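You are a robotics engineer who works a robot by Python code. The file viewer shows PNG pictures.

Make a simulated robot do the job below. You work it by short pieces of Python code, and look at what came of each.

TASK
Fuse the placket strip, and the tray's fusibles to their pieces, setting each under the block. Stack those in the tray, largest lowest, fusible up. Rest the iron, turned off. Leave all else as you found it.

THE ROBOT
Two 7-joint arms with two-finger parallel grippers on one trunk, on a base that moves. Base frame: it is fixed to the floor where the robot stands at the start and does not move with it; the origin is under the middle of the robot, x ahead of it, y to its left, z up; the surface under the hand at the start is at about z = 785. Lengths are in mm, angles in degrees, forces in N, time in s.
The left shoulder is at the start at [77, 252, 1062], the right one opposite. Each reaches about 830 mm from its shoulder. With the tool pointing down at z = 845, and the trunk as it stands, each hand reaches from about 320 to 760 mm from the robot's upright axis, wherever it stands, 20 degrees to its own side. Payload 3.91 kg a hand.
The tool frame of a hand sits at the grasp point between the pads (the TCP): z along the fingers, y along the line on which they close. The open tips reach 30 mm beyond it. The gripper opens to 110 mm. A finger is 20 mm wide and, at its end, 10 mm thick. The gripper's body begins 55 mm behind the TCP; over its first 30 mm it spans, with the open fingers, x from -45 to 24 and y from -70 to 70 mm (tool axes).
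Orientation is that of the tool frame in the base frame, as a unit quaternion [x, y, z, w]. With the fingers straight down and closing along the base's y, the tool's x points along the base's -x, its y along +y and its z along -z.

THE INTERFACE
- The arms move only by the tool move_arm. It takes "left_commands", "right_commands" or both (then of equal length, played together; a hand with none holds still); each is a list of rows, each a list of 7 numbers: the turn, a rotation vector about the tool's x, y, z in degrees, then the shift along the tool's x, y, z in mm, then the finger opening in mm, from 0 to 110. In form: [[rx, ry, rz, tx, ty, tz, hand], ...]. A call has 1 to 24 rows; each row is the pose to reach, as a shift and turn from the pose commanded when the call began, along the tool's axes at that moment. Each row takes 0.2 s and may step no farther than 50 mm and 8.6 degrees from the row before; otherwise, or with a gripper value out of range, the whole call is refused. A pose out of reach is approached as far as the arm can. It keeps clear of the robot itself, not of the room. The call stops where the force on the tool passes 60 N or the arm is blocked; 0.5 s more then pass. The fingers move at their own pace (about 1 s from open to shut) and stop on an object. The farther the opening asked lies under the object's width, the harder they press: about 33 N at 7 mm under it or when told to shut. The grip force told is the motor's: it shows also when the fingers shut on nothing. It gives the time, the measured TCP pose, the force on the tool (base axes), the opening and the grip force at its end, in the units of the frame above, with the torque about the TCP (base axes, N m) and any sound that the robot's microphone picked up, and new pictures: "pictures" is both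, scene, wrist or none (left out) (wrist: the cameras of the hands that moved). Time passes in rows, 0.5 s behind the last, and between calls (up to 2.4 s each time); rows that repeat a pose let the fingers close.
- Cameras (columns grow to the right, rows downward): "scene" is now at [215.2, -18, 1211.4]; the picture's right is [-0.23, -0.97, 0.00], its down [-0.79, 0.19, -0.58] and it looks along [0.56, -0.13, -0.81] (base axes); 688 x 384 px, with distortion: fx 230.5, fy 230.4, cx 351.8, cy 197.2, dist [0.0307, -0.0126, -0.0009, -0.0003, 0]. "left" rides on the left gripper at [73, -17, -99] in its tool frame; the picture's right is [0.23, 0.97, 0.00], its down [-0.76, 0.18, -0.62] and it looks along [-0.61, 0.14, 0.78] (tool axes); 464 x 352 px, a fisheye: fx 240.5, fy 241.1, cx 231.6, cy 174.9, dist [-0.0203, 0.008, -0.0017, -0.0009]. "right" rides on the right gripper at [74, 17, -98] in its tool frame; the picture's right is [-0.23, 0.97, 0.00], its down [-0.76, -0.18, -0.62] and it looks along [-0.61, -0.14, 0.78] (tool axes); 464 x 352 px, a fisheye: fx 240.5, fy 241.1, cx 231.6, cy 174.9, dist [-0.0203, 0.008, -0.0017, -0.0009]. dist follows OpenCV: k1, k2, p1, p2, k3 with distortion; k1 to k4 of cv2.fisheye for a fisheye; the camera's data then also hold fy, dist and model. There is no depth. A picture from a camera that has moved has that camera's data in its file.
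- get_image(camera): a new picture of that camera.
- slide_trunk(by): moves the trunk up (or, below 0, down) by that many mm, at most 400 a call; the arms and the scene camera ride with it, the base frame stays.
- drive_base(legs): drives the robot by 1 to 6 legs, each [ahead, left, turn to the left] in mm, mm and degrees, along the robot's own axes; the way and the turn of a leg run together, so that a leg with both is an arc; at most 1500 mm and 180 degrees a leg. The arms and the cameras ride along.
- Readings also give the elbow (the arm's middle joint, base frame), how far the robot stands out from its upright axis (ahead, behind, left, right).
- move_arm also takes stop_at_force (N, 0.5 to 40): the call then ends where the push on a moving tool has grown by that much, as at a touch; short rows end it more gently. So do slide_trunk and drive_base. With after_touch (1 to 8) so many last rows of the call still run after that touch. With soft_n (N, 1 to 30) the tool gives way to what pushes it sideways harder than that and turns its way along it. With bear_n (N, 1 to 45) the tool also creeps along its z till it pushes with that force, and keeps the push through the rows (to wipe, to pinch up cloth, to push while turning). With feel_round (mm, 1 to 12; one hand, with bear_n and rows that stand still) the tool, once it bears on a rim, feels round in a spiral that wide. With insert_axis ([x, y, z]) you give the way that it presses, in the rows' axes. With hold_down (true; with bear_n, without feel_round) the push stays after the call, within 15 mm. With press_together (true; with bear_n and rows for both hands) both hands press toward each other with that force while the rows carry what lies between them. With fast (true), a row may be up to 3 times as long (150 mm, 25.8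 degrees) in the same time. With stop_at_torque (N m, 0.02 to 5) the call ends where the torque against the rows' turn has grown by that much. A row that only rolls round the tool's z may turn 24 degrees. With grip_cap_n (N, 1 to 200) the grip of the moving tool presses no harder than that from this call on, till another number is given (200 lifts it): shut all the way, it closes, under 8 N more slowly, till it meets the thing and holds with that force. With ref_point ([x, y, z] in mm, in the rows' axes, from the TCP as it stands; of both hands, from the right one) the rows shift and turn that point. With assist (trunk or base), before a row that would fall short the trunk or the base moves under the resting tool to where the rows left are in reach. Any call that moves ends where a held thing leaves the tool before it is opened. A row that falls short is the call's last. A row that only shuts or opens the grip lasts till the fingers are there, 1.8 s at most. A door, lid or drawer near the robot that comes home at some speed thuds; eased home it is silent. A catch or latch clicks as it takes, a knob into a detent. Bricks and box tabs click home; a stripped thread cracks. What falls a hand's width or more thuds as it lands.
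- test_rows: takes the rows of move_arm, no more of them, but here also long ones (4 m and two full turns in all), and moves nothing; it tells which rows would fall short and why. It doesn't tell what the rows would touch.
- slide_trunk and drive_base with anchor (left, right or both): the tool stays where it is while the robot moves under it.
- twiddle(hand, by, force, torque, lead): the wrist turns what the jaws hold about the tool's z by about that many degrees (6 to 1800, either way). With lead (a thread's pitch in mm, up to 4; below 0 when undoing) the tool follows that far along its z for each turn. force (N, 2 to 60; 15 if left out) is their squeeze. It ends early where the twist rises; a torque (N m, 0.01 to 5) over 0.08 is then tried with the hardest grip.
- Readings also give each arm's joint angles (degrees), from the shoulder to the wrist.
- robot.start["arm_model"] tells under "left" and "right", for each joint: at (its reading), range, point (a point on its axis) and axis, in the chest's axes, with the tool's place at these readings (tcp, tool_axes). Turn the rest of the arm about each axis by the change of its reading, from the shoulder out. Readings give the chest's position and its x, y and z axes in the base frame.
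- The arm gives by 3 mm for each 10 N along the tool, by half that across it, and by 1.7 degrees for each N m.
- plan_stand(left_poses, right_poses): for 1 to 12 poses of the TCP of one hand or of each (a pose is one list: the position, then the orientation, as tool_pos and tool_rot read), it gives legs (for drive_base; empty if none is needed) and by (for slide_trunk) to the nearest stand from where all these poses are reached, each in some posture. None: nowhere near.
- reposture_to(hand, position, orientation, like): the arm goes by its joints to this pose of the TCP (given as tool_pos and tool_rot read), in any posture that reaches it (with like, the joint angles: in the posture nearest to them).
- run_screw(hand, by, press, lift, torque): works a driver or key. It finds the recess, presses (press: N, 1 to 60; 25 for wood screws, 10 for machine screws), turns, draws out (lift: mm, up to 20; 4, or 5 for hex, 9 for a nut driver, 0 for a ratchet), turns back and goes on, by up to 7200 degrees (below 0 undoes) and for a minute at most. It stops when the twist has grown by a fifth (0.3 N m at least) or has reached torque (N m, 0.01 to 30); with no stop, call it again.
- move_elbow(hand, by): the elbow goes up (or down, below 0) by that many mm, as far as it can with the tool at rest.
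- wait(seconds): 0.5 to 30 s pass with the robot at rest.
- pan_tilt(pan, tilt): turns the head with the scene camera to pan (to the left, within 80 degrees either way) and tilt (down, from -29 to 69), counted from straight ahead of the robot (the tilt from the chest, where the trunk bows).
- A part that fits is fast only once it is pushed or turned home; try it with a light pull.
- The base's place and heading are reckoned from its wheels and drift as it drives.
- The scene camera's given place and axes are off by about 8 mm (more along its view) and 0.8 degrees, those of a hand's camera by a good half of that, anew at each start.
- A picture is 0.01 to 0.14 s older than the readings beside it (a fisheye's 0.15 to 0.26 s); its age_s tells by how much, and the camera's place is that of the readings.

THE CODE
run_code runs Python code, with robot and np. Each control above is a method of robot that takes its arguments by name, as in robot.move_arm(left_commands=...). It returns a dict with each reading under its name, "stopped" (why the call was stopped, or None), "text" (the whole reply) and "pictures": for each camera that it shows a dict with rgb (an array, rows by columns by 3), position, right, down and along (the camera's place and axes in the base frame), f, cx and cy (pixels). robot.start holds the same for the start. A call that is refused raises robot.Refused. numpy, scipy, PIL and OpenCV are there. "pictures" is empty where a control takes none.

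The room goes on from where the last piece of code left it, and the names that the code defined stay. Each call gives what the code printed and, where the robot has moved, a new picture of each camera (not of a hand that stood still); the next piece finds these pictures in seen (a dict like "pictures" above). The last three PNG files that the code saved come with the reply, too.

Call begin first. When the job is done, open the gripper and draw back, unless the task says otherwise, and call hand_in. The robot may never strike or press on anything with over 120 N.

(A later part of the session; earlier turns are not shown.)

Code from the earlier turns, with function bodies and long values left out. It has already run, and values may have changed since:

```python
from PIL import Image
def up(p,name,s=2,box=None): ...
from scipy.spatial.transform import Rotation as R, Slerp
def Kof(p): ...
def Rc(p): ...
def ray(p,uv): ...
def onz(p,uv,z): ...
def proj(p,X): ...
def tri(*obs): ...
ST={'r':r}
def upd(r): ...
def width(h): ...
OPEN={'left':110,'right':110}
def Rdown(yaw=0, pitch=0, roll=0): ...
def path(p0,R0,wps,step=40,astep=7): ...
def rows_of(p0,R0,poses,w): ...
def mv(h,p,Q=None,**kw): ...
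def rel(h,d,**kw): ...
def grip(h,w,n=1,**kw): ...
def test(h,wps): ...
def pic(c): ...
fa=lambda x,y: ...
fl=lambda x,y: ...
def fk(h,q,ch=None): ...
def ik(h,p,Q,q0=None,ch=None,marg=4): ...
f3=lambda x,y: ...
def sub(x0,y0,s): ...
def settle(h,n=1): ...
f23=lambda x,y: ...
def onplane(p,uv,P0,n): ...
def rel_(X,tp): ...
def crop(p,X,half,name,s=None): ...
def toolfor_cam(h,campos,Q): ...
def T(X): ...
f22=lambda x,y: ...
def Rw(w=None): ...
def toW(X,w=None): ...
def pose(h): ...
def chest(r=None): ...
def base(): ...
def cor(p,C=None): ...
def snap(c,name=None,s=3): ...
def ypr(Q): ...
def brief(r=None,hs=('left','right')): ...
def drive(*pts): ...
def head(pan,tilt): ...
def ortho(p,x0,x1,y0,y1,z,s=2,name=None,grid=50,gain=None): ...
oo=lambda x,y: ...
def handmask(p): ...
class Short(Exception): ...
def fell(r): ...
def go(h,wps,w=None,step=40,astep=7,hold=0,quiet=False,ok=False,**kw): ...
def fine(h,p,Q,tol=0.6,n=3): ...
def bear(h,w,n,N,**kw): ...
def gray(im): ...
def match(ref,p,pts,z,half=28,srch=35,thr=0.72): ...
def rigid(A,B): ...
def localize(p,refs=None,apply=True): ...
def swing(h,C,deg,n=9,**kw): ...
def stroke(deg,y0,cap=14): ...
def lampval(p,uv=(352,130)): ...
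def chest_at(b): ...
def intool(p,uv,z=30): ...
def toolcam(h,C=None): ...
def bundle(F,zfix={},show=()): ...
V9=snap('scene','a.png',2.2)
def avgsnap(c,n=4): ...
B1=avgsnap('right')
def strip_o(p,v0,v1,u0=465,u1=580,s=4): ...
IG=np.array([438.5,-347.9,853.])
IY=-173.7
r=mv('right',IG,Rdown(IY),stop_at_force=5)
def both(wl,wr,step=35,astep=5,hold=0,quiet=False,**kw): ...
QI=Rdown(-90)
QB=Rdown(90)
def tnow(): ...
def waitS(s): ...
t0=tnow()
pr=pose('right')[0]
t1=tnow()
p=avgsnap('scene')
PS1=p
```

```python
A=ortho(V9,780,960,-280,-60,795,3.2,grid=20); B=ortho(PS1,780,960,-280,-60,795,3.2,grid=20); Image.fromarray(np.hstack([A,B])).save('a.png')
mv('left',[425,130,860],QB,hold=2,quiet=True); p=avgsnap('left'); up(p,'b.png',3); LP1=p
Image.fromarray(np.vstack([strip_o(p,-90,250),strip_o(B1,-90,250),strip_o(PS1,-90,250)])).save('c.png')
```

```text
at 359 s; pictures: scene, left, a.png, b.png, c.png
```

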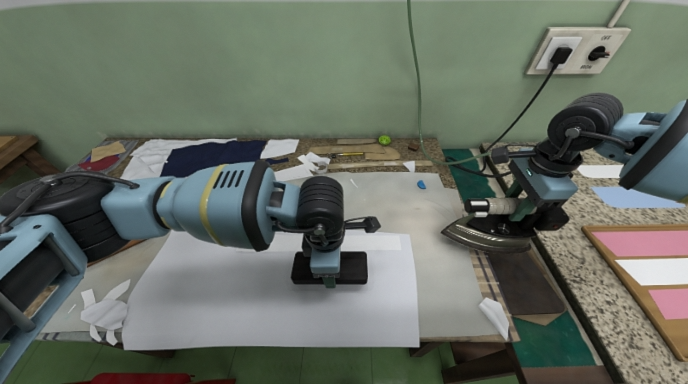

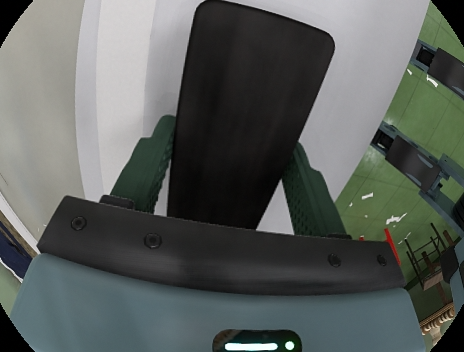

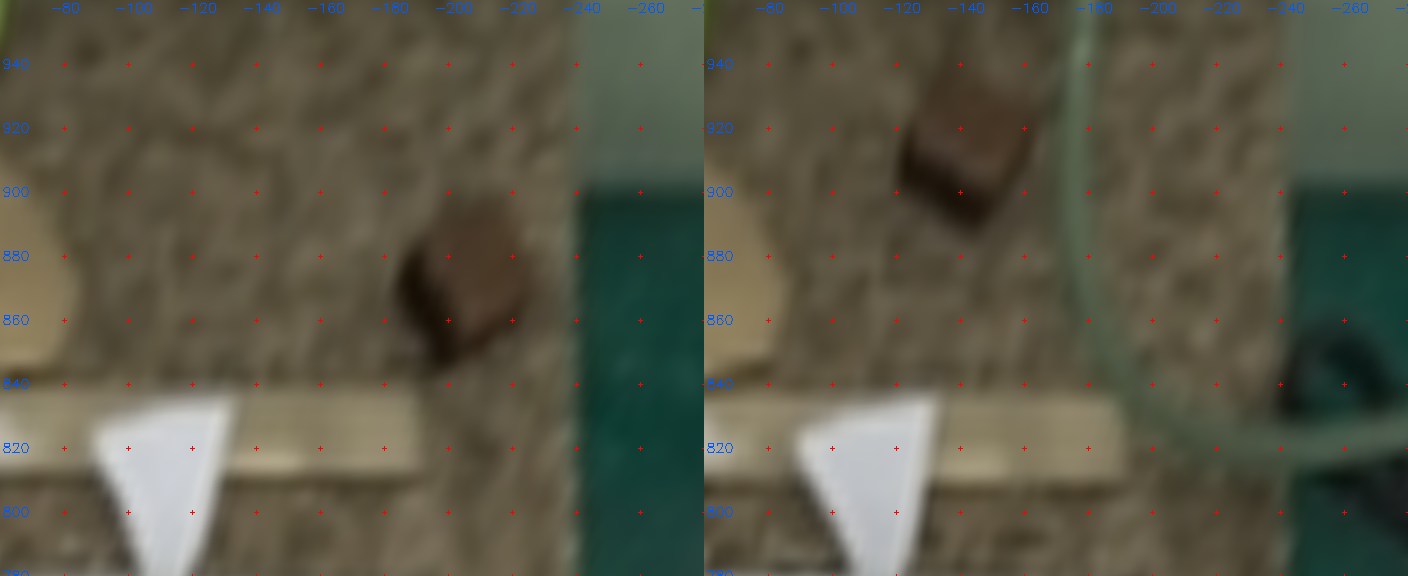

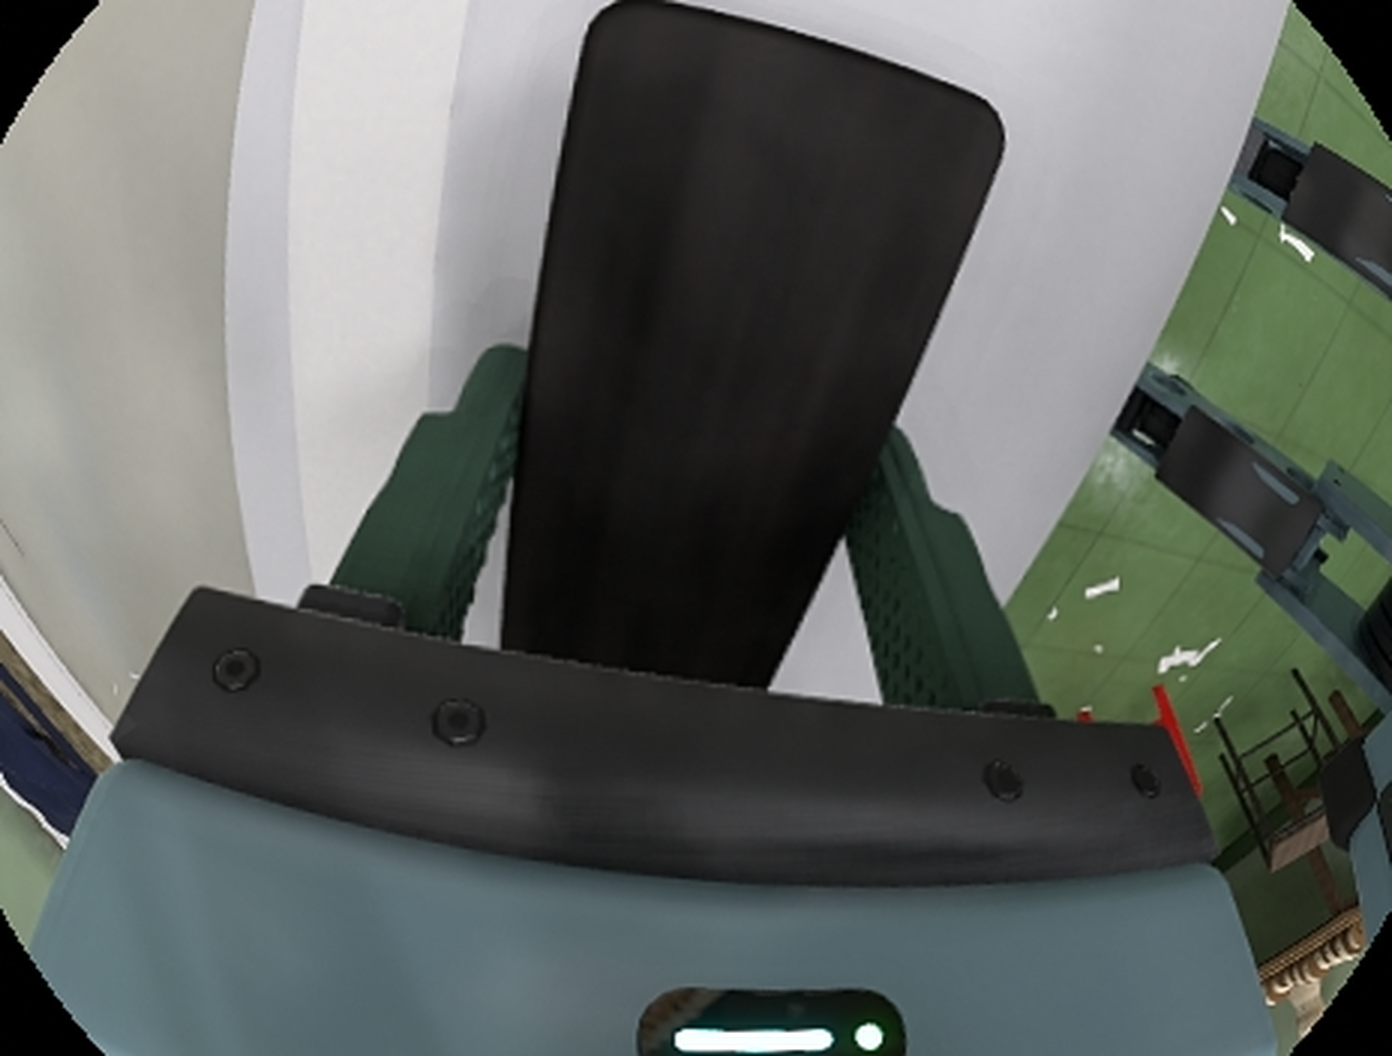

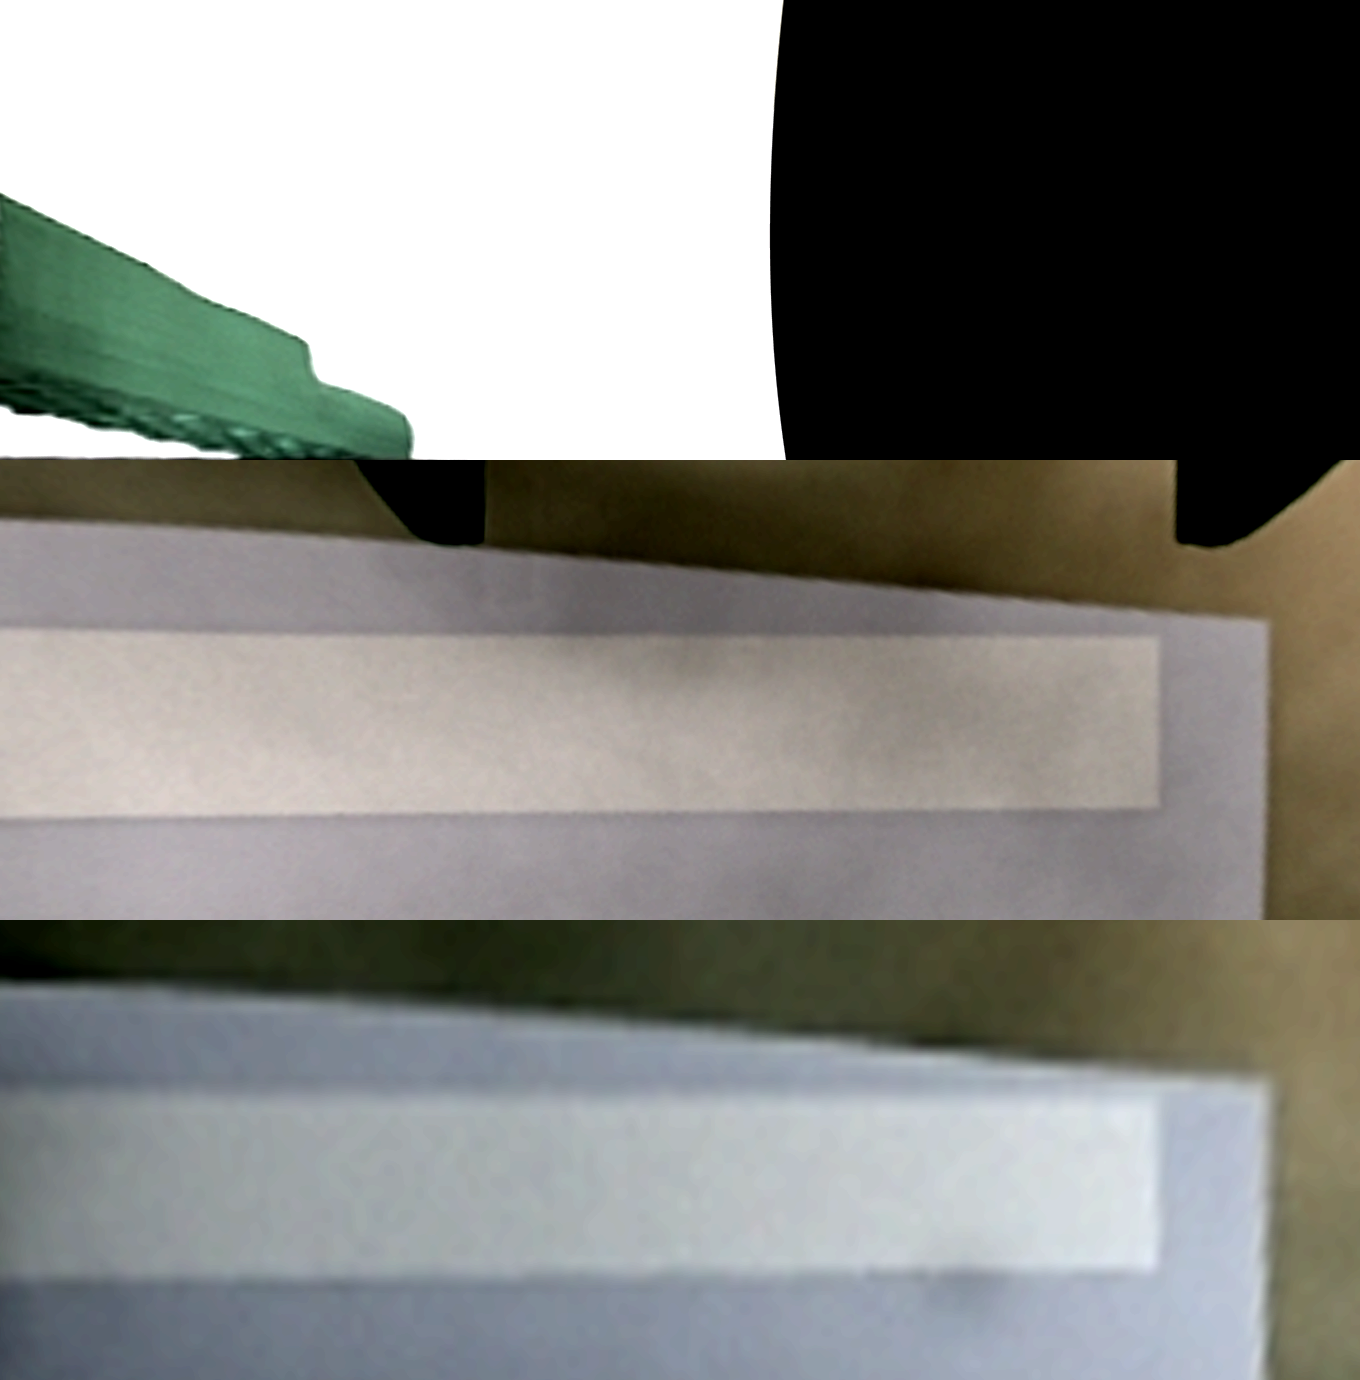

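```python
A=ortho(V9,560,1000,-280,620,788,1.5,grid=0); B=ortho(PS1,560,1000,-280,620,788,1.5,grid=0); Image.fromarray(np.vstack([A,B])).save('a.png')
mv('left',[420,20,880],QB,hold=2,quiet=True); p=avgsnap('left',6); up(p,'b.png',3); LP2=p
def strip_o(p,v0,v1,u0=465,u1=580,s=4,g=3.0):
    im=ortho(p,u0,u1,v0,v1,787,s,grid=0); c=im[int((u1-535)*s):int((u1-495)*s),:,1]; m=np.median(c[c>90]); return np.clip((im.astype(float)-m)*g+170,0,255).astype(np.uint8)
Image.fromarray(np.vstack([strip_o(p,-90,250),strip_o(LP1,-90,250)])).save('c.png')
```

```text
at 360 s; pictures: scene, left, a.png, b.png, c.png
```

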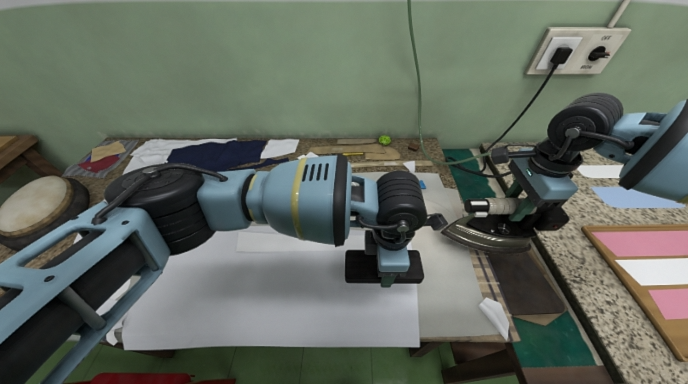

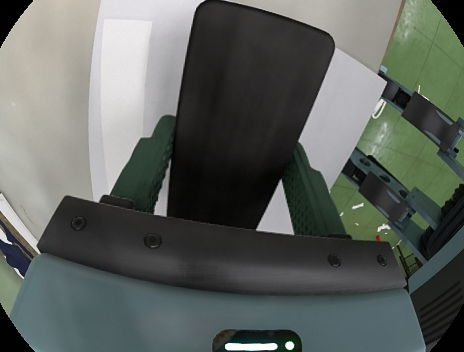

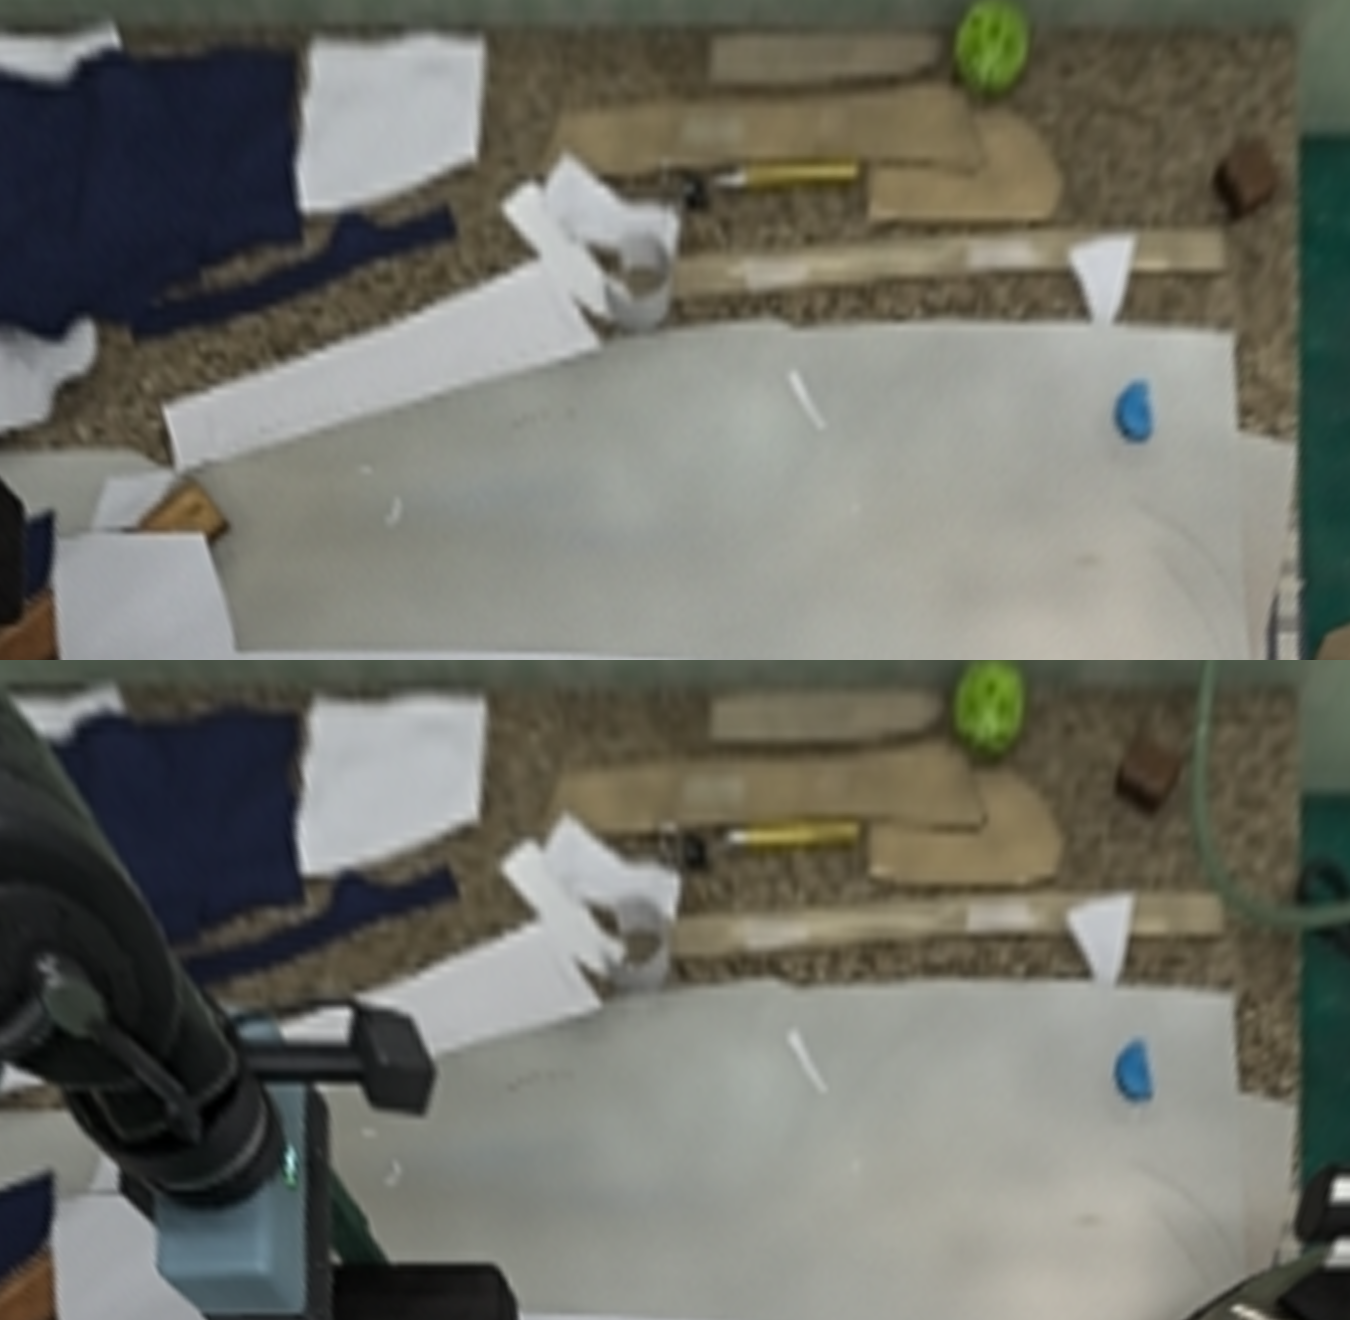

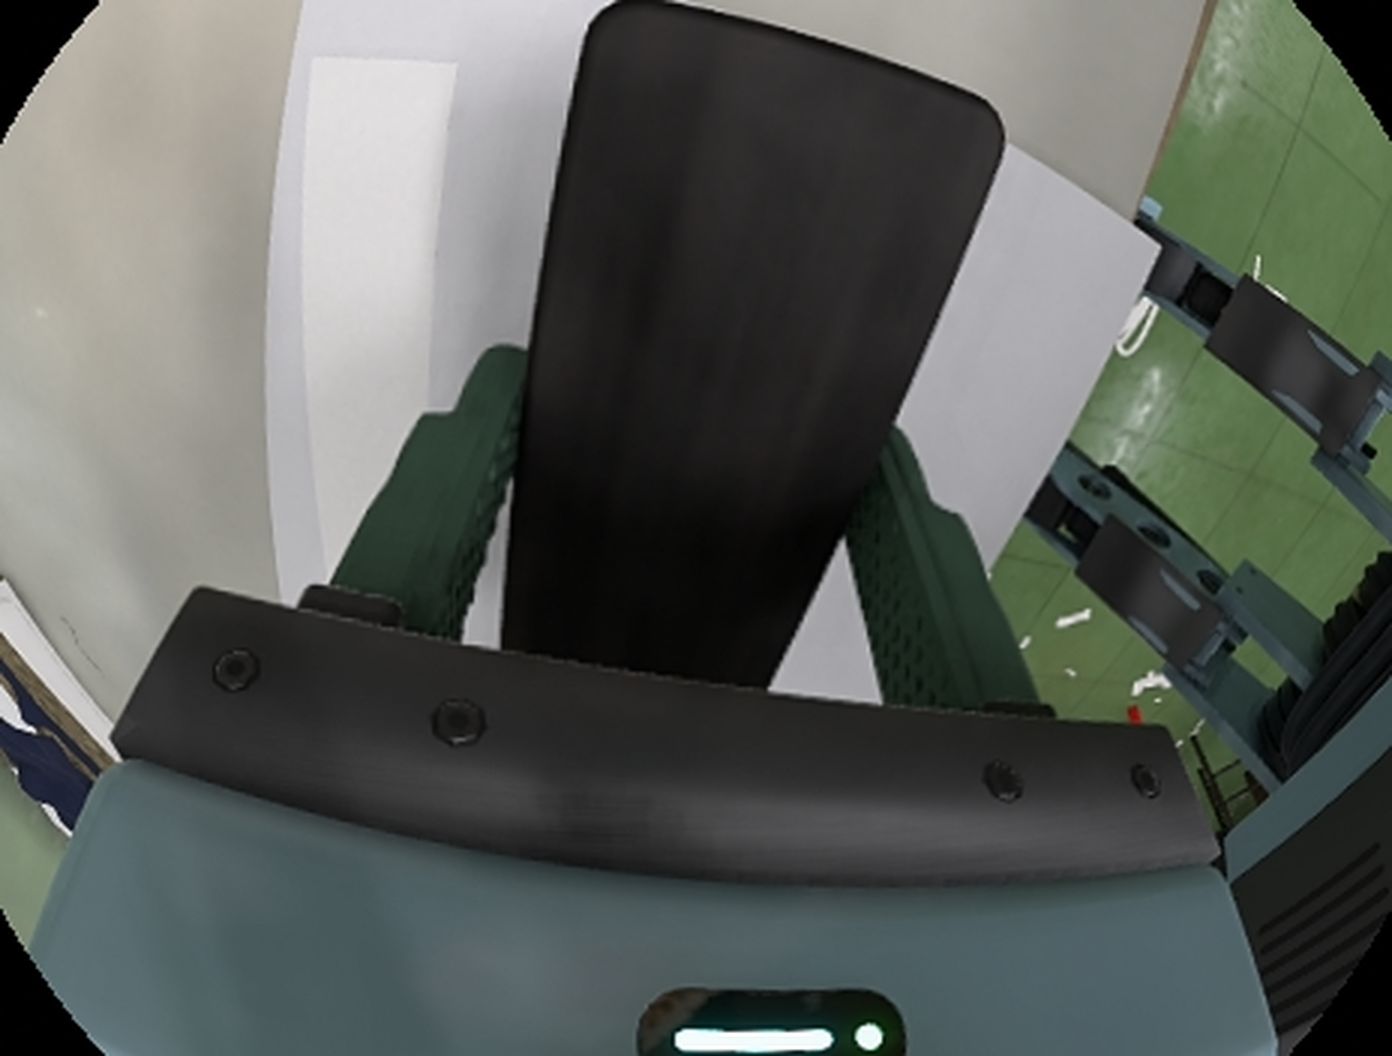

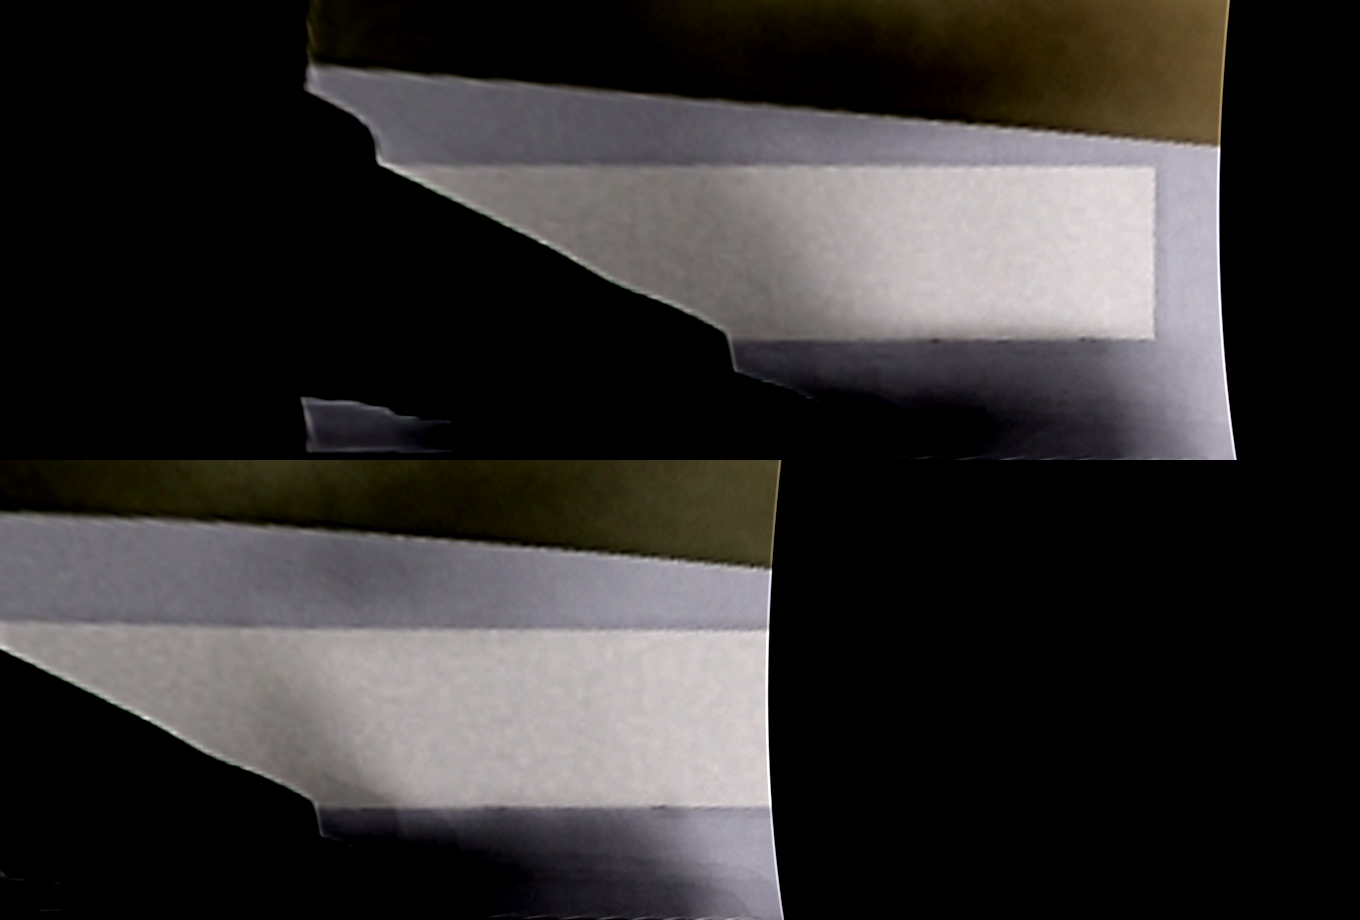

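```python
mv('left',[470,470,900],QB,quiet=True)
go('right',[([470,-262,1000],QI),([450,-20,1000],QI)],step=25,hold=1)
p=snap('scene'); up(p,'a.png',4,(330,90,600,260))
drive((20,240,0))
head(0,50); p=snap('scene'); localize(p)
both([([490,630,880],QB)],[([490,335,960],QI)],step=25,hold=1,quiet=True)
mv('right',[524,335,925],QI,step=20,hold=2)
p=snap('scene','b.png',2.2)
```

```text
t 366.4 stop: - | base [15.2 95.2 -0.2] trunk 84.0
  right [450.6 -18.1 999.5] ypr [-90.3   0.1   0.2] F [ -0.1  -0.8 -22.2] T [0.08, 0.16, -0.02] w 31.3 g 32.9 J [117, 33, -91, 113, -87, 90, -10]
t 368.7 stop: - | base [ 24.3 238.5   0.2] trunk 83.0
  left [477.2 616.3 898. ] ypr [90.2 -0.1  0.1] F [-0.   0.5 -3. ] T [-0.08, 0.01, -0.03] w 65.6 g 32.6 J [102, 68, -91, 108, -97, 81, -50]
  right [ 456.   128.3 1000.7] ypr [-89.6   0.1   0.3] F [  0.2   0.4 -21.2] T [0.03, 0.14, -0.05] w 31.3 g 33.4 J [117, 33, -91, 113, -87, 90, -10]
localize: 75/80, rms 1.0, turn -0.15, shift [-1.6 -2.8] at [ 637.3 -115.1]
t 373.5 stop: - | base [ 23.6 237.3   0.1] trunk 83.0
  right [525.8 336.9 927.3] ypr [-90.1   0.    0.3] F [  0.6  -1.5 -21.2] T [-0.15, -0.01, -0.3] w 31.3 g 33.4 J [109, -7, -94, 65, -93, 85, -17]
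at 374 s; pictures: scene, right, left, a.png, b.png
```

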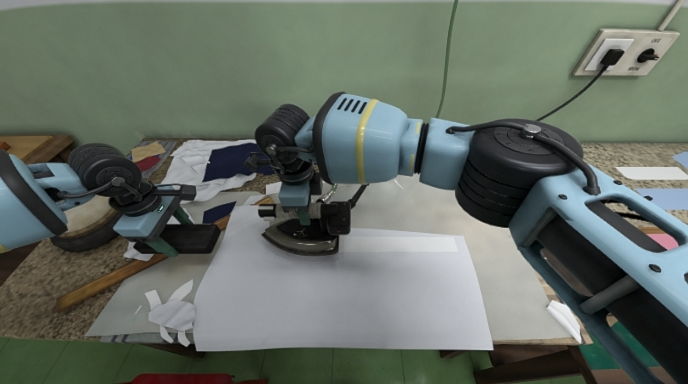

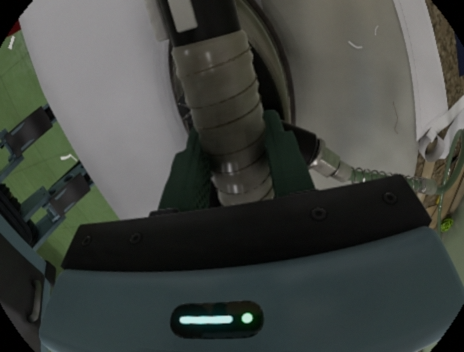

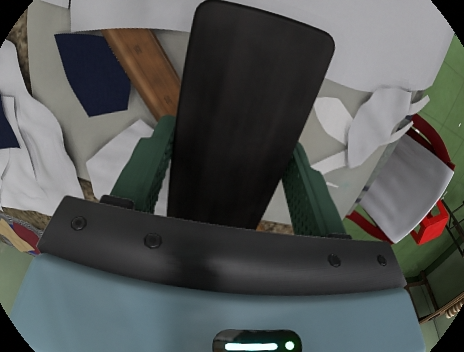

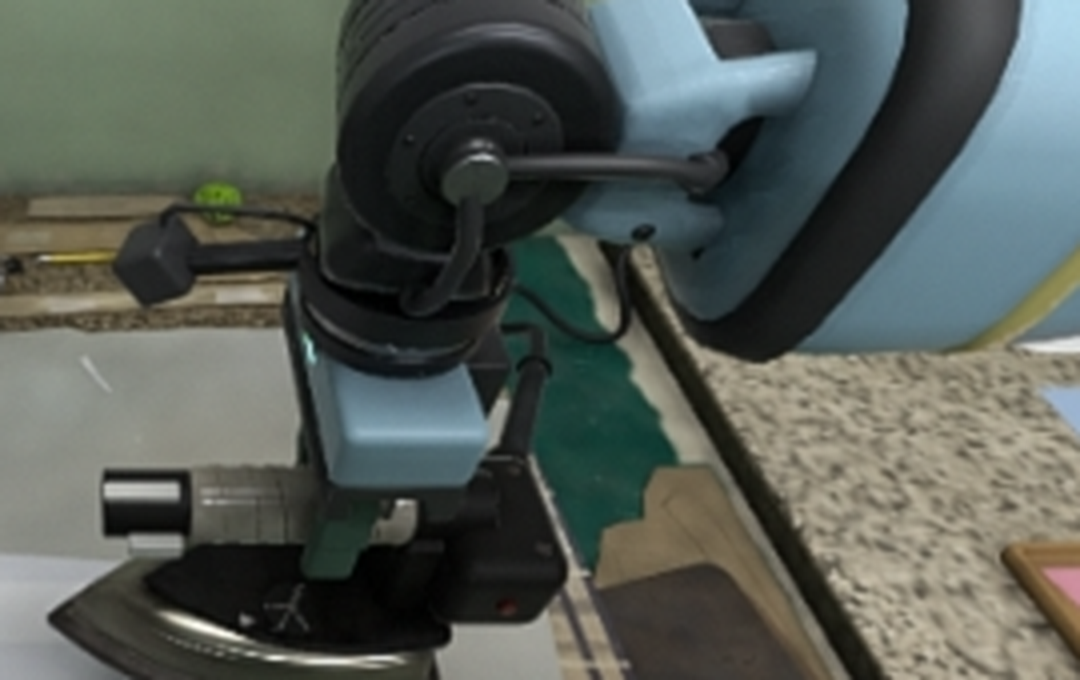

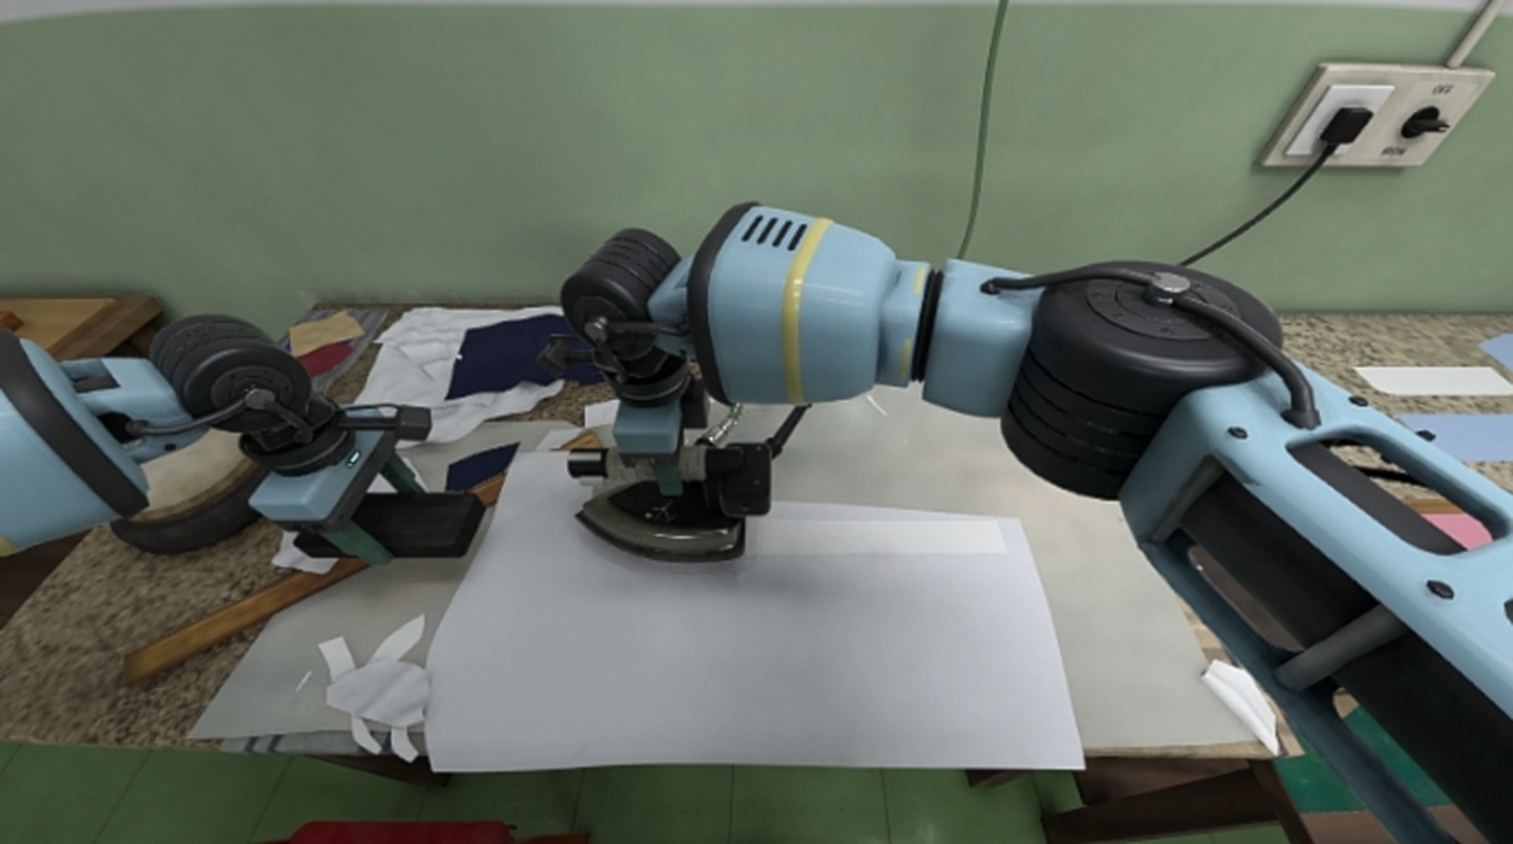

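```python
def press(u,v,secs,N=32,bu=None,bv=None,bsecs=8,away=None,Qi=None,Qb=None,zi=905,zb=827.5,bN=18):
    Qi=Qi or QI; Qb=Qb or QB
    mv('right',[u,v,zi],Qi,step=8,quiet=True)
    t0=tnow(); bear('right',0,16,N)
    waitS(secs-(tnow()-t0))
    pr=pose('right')[0]; pl=pose('left')[0]; t1=tnow()
    both([(np.r_[pl[:2],max(pl[2],855)],Qb),([bu,bv,850],Qb),([bu,bv,zb],Qb)],[(pr+[0,0,45],Qi),(away,Qi),(away,Qi)],step=38,quiet=True)
    t2=tnow(); bear('left',0,14,bN)
    waitS(bsecs-(tnow()-t2)); print('iron %.1f s, change-over %.1f s, block %.1f s'%(t1-t0,t2-t1,tnow()-t2))
press(524,335,14,32,517,335,8,away=[500,50,985])
go('left',[([517,335,870],QB),([490,600,900],QB)],quiet=True)
PS2=avgsnap('scene',6); up(PS2,'a.png',2.2)
mv('left',[420,330,880],QB,hold=2,quiet=True); LP3=avgsnap('left',6); up(LP3,'b.png',3)
Image.fromarray(np.vstack([strip_o(V9,100,440),strip_o(PS2,100,440),strip_o(LP3,100,440)])).save('c.png')
```

```text
t 378.3 stop: - | base [ 23.6 237.3   0.1] trunk 83.0
  right [524.5 332.3 902.8] ypr [-90.1  -0.1  -0.2] F [ 2.8 -3.6  7.7] T [-0.23, 0.21, -0.25] w 31.3 g 33.6 J [107, -7, -95, 64, -94, 83, -18]
t 395.2 stop: - | base [ 23.6 237.3   0.1] trunk 83.0
  left [520.8 333.7 823.5] ypr [90.1  0.  -0.3] F [-1.1  2.1 13. ] T [0.12, 0.05, -0.02] w 65.6 g 32.4 J [96, 25, -93, 90, -106, 80, -22]
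iron 14.0 s, change-over 3.3 s, block 8.0 s
at 405 s; pictures: scene, right, left, a.png, b.png, c.png
```

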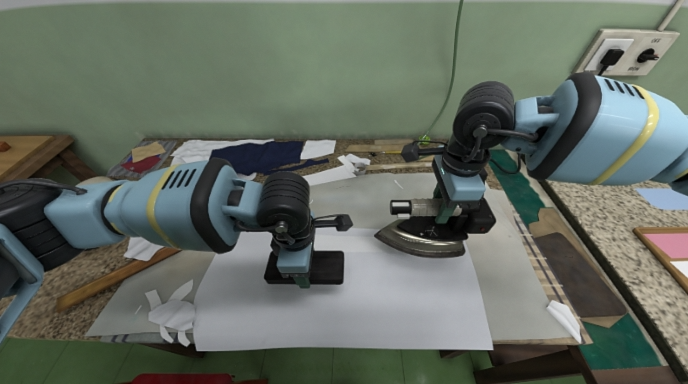

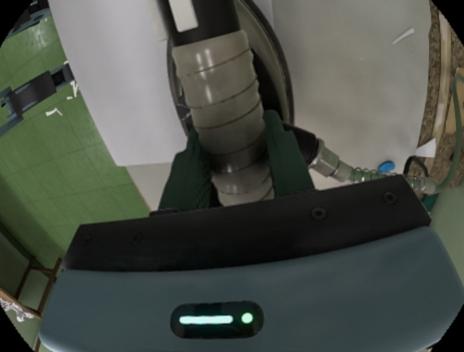

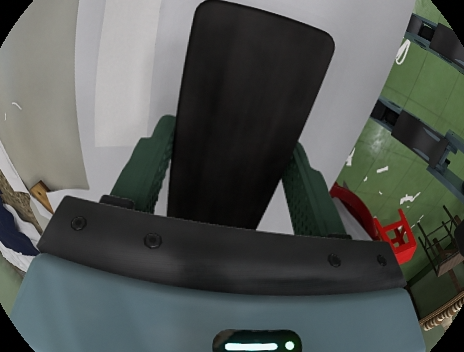

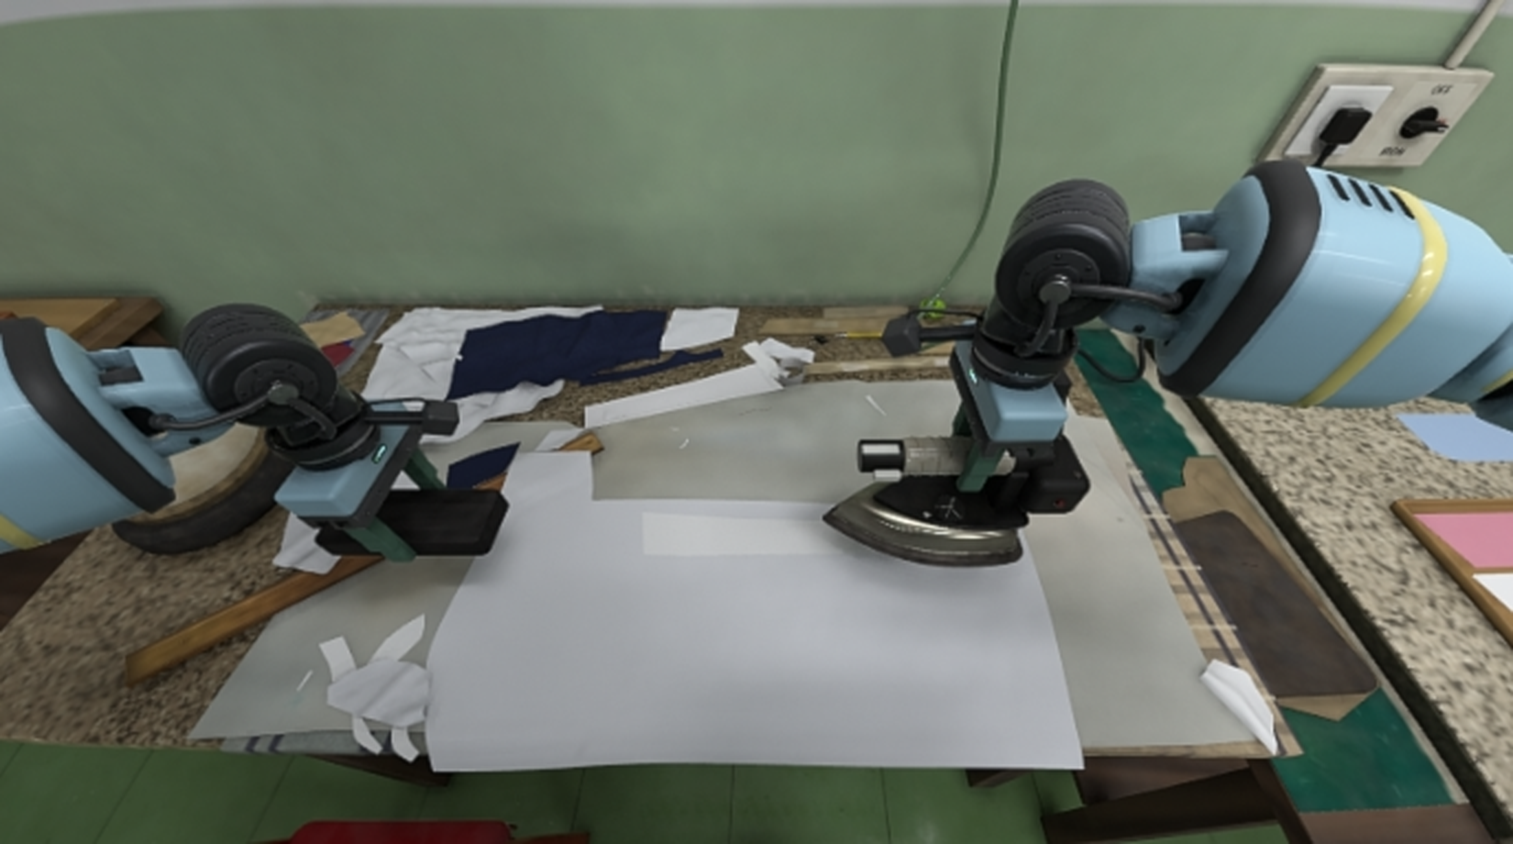

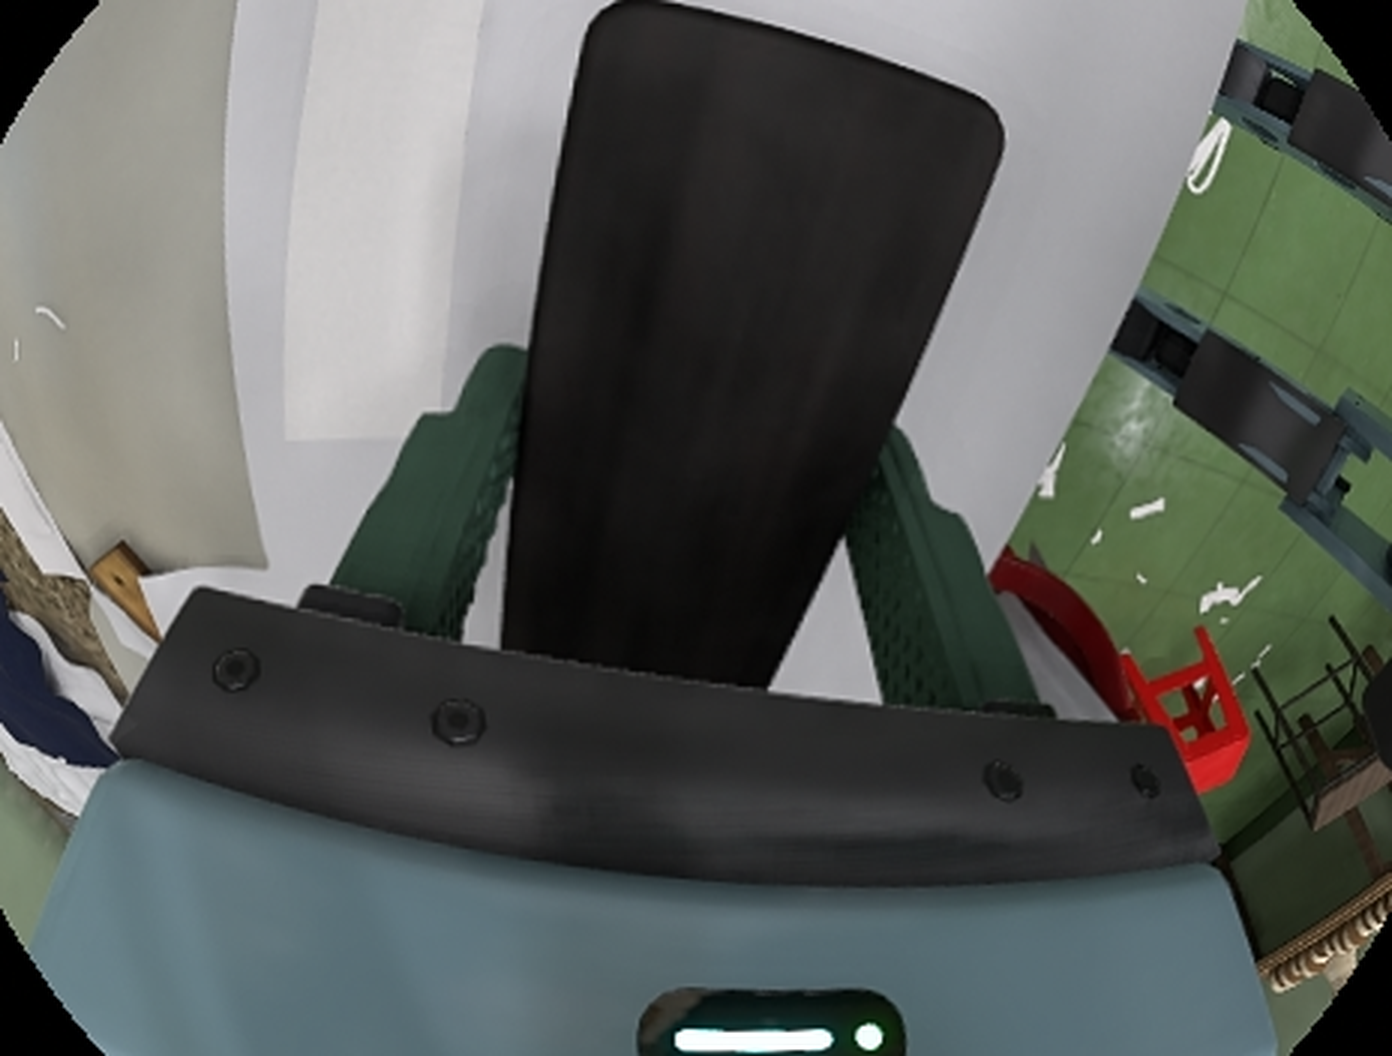

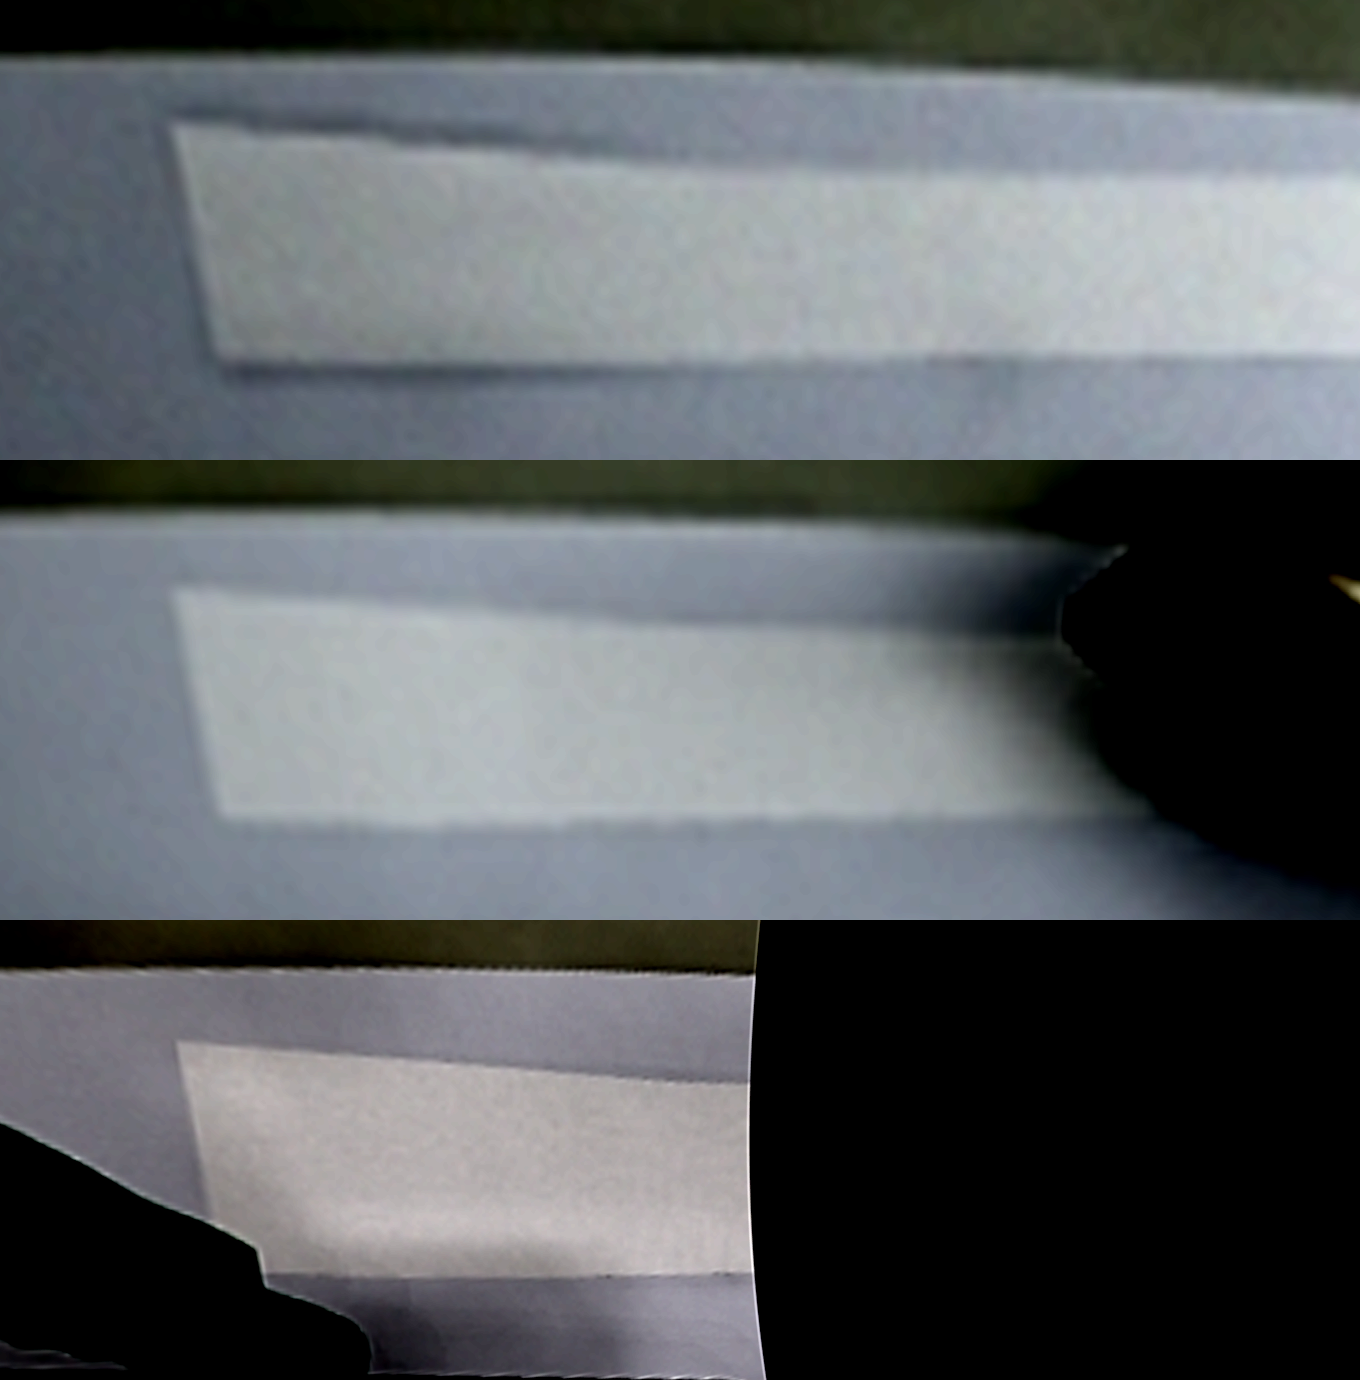

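```python
mv('left',[470,470,890],QB,quiet=True)
mv('right',[470,130,1000],QI,step=25,quiet=True)
drive((20,110,0)); p=snap('scene'); localize(p)
both([([500,320,870],QB)],[([521,18,960],QI)],step=25,quiet=True)
mv('right',[521,18,925],QI,step=20,hold=1,quiet=True)
press(521,18,14,32,513,22,8,away=[450,-235,1000])
p=snap('scene'); up(p,'a.png',4,(300,90,600,280))
go('left',[([514,22,860],QB),([500,420,880],QB)],quiet=True)
go('right',[([470,0,1000],QI),([521,123,960],QI),([521,123,925],QI)],step=25,hold=1,quiet=True)
press(521,123,15,32,513,127,8,away=[460,-130,1000])
p=snap('scene'); up(p,'b.png',4,(300,90,600,280))
go('left',[([514,127,860],QB),([490,430,890],QB)],quiet=True)
```

```text
t 410.0 stop: - | base [ 15.5 106.4   0.1] trunk 82.0
  left [465.9 343.5 887.7] ypr [90.5  0.3  0.4] F [-0.5  0.2 -3.6] T [-0.03, 0.0, 0.04] w 65.6 g 33.2 J [100, 51, -90, 112, -102, 84, -27]
  right [ 467.6    1.7 1000. ] ypr [-89.9  -0.1  -0.2] F [ -0.4  -0.6 -21.8] T [0.07, 0.09, -0.05] w 31.3 g 33.0 J [115, 32, -90, 109, -88, 91, -12]
localize: 59/71, rms 0.9, turn -0.08, shift [-0.5  0.6] at [ 626.7 -239. ]
t 417.9 stop: - | base [ 15.4 107.7  -0. ] trunk 82.0
  right [519.2  18.1 902.9] ypr [-90.   -0.    0.3] F [-4.  -2.9  7.8] T [-0.15, -0.08, -0.15] w 31.3 g 32.7 J [106, 25, -94, 94, -97, 83, -20]
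t 435.2 stop: - | base [ 15.4 107.7  -0. ] trunk 82.0
  left [514.6  20.2 823.1] ypr [90. -0.  0.] F [-0.1  1.5 12.9] T [0.16, -0.06, 0.01] w 65.6 g 32.4 J [94, -6, -92, 62, -107, 82, -20]
iron 14.0 s, change-over 3.4 s, block 8.0 s
t 452.1 stop: - | base [ 15.4 107.7  -0. ] trunk 82.0
  right [520.1 123.3 903.6] ypr [-90.   -0.1   0.2] F [-2.8 -2.5  7.6] T [-0.19, -0.15, -0.22] w 31.3 g 33.1 J [106, 8, -94, 81, -96, 84, -17]
t 470.0 stop: - | base [ 15.4 107.7  -0. ] trunk 82.0
  left [515.4 126.6 823.2] ypr [89.8 -0.1 -0.3] F [-1.1  1.5 13. ] T [0.13, 0.01, 0.02] w 65.6 g 33.1 J [94, 12, -91, 81, -108, 82, -20]
iron 15.0 s, change-over 3.4 s, block 8.0 s
at 478 s; pictures: scene, right, left, a.png, b.png
```

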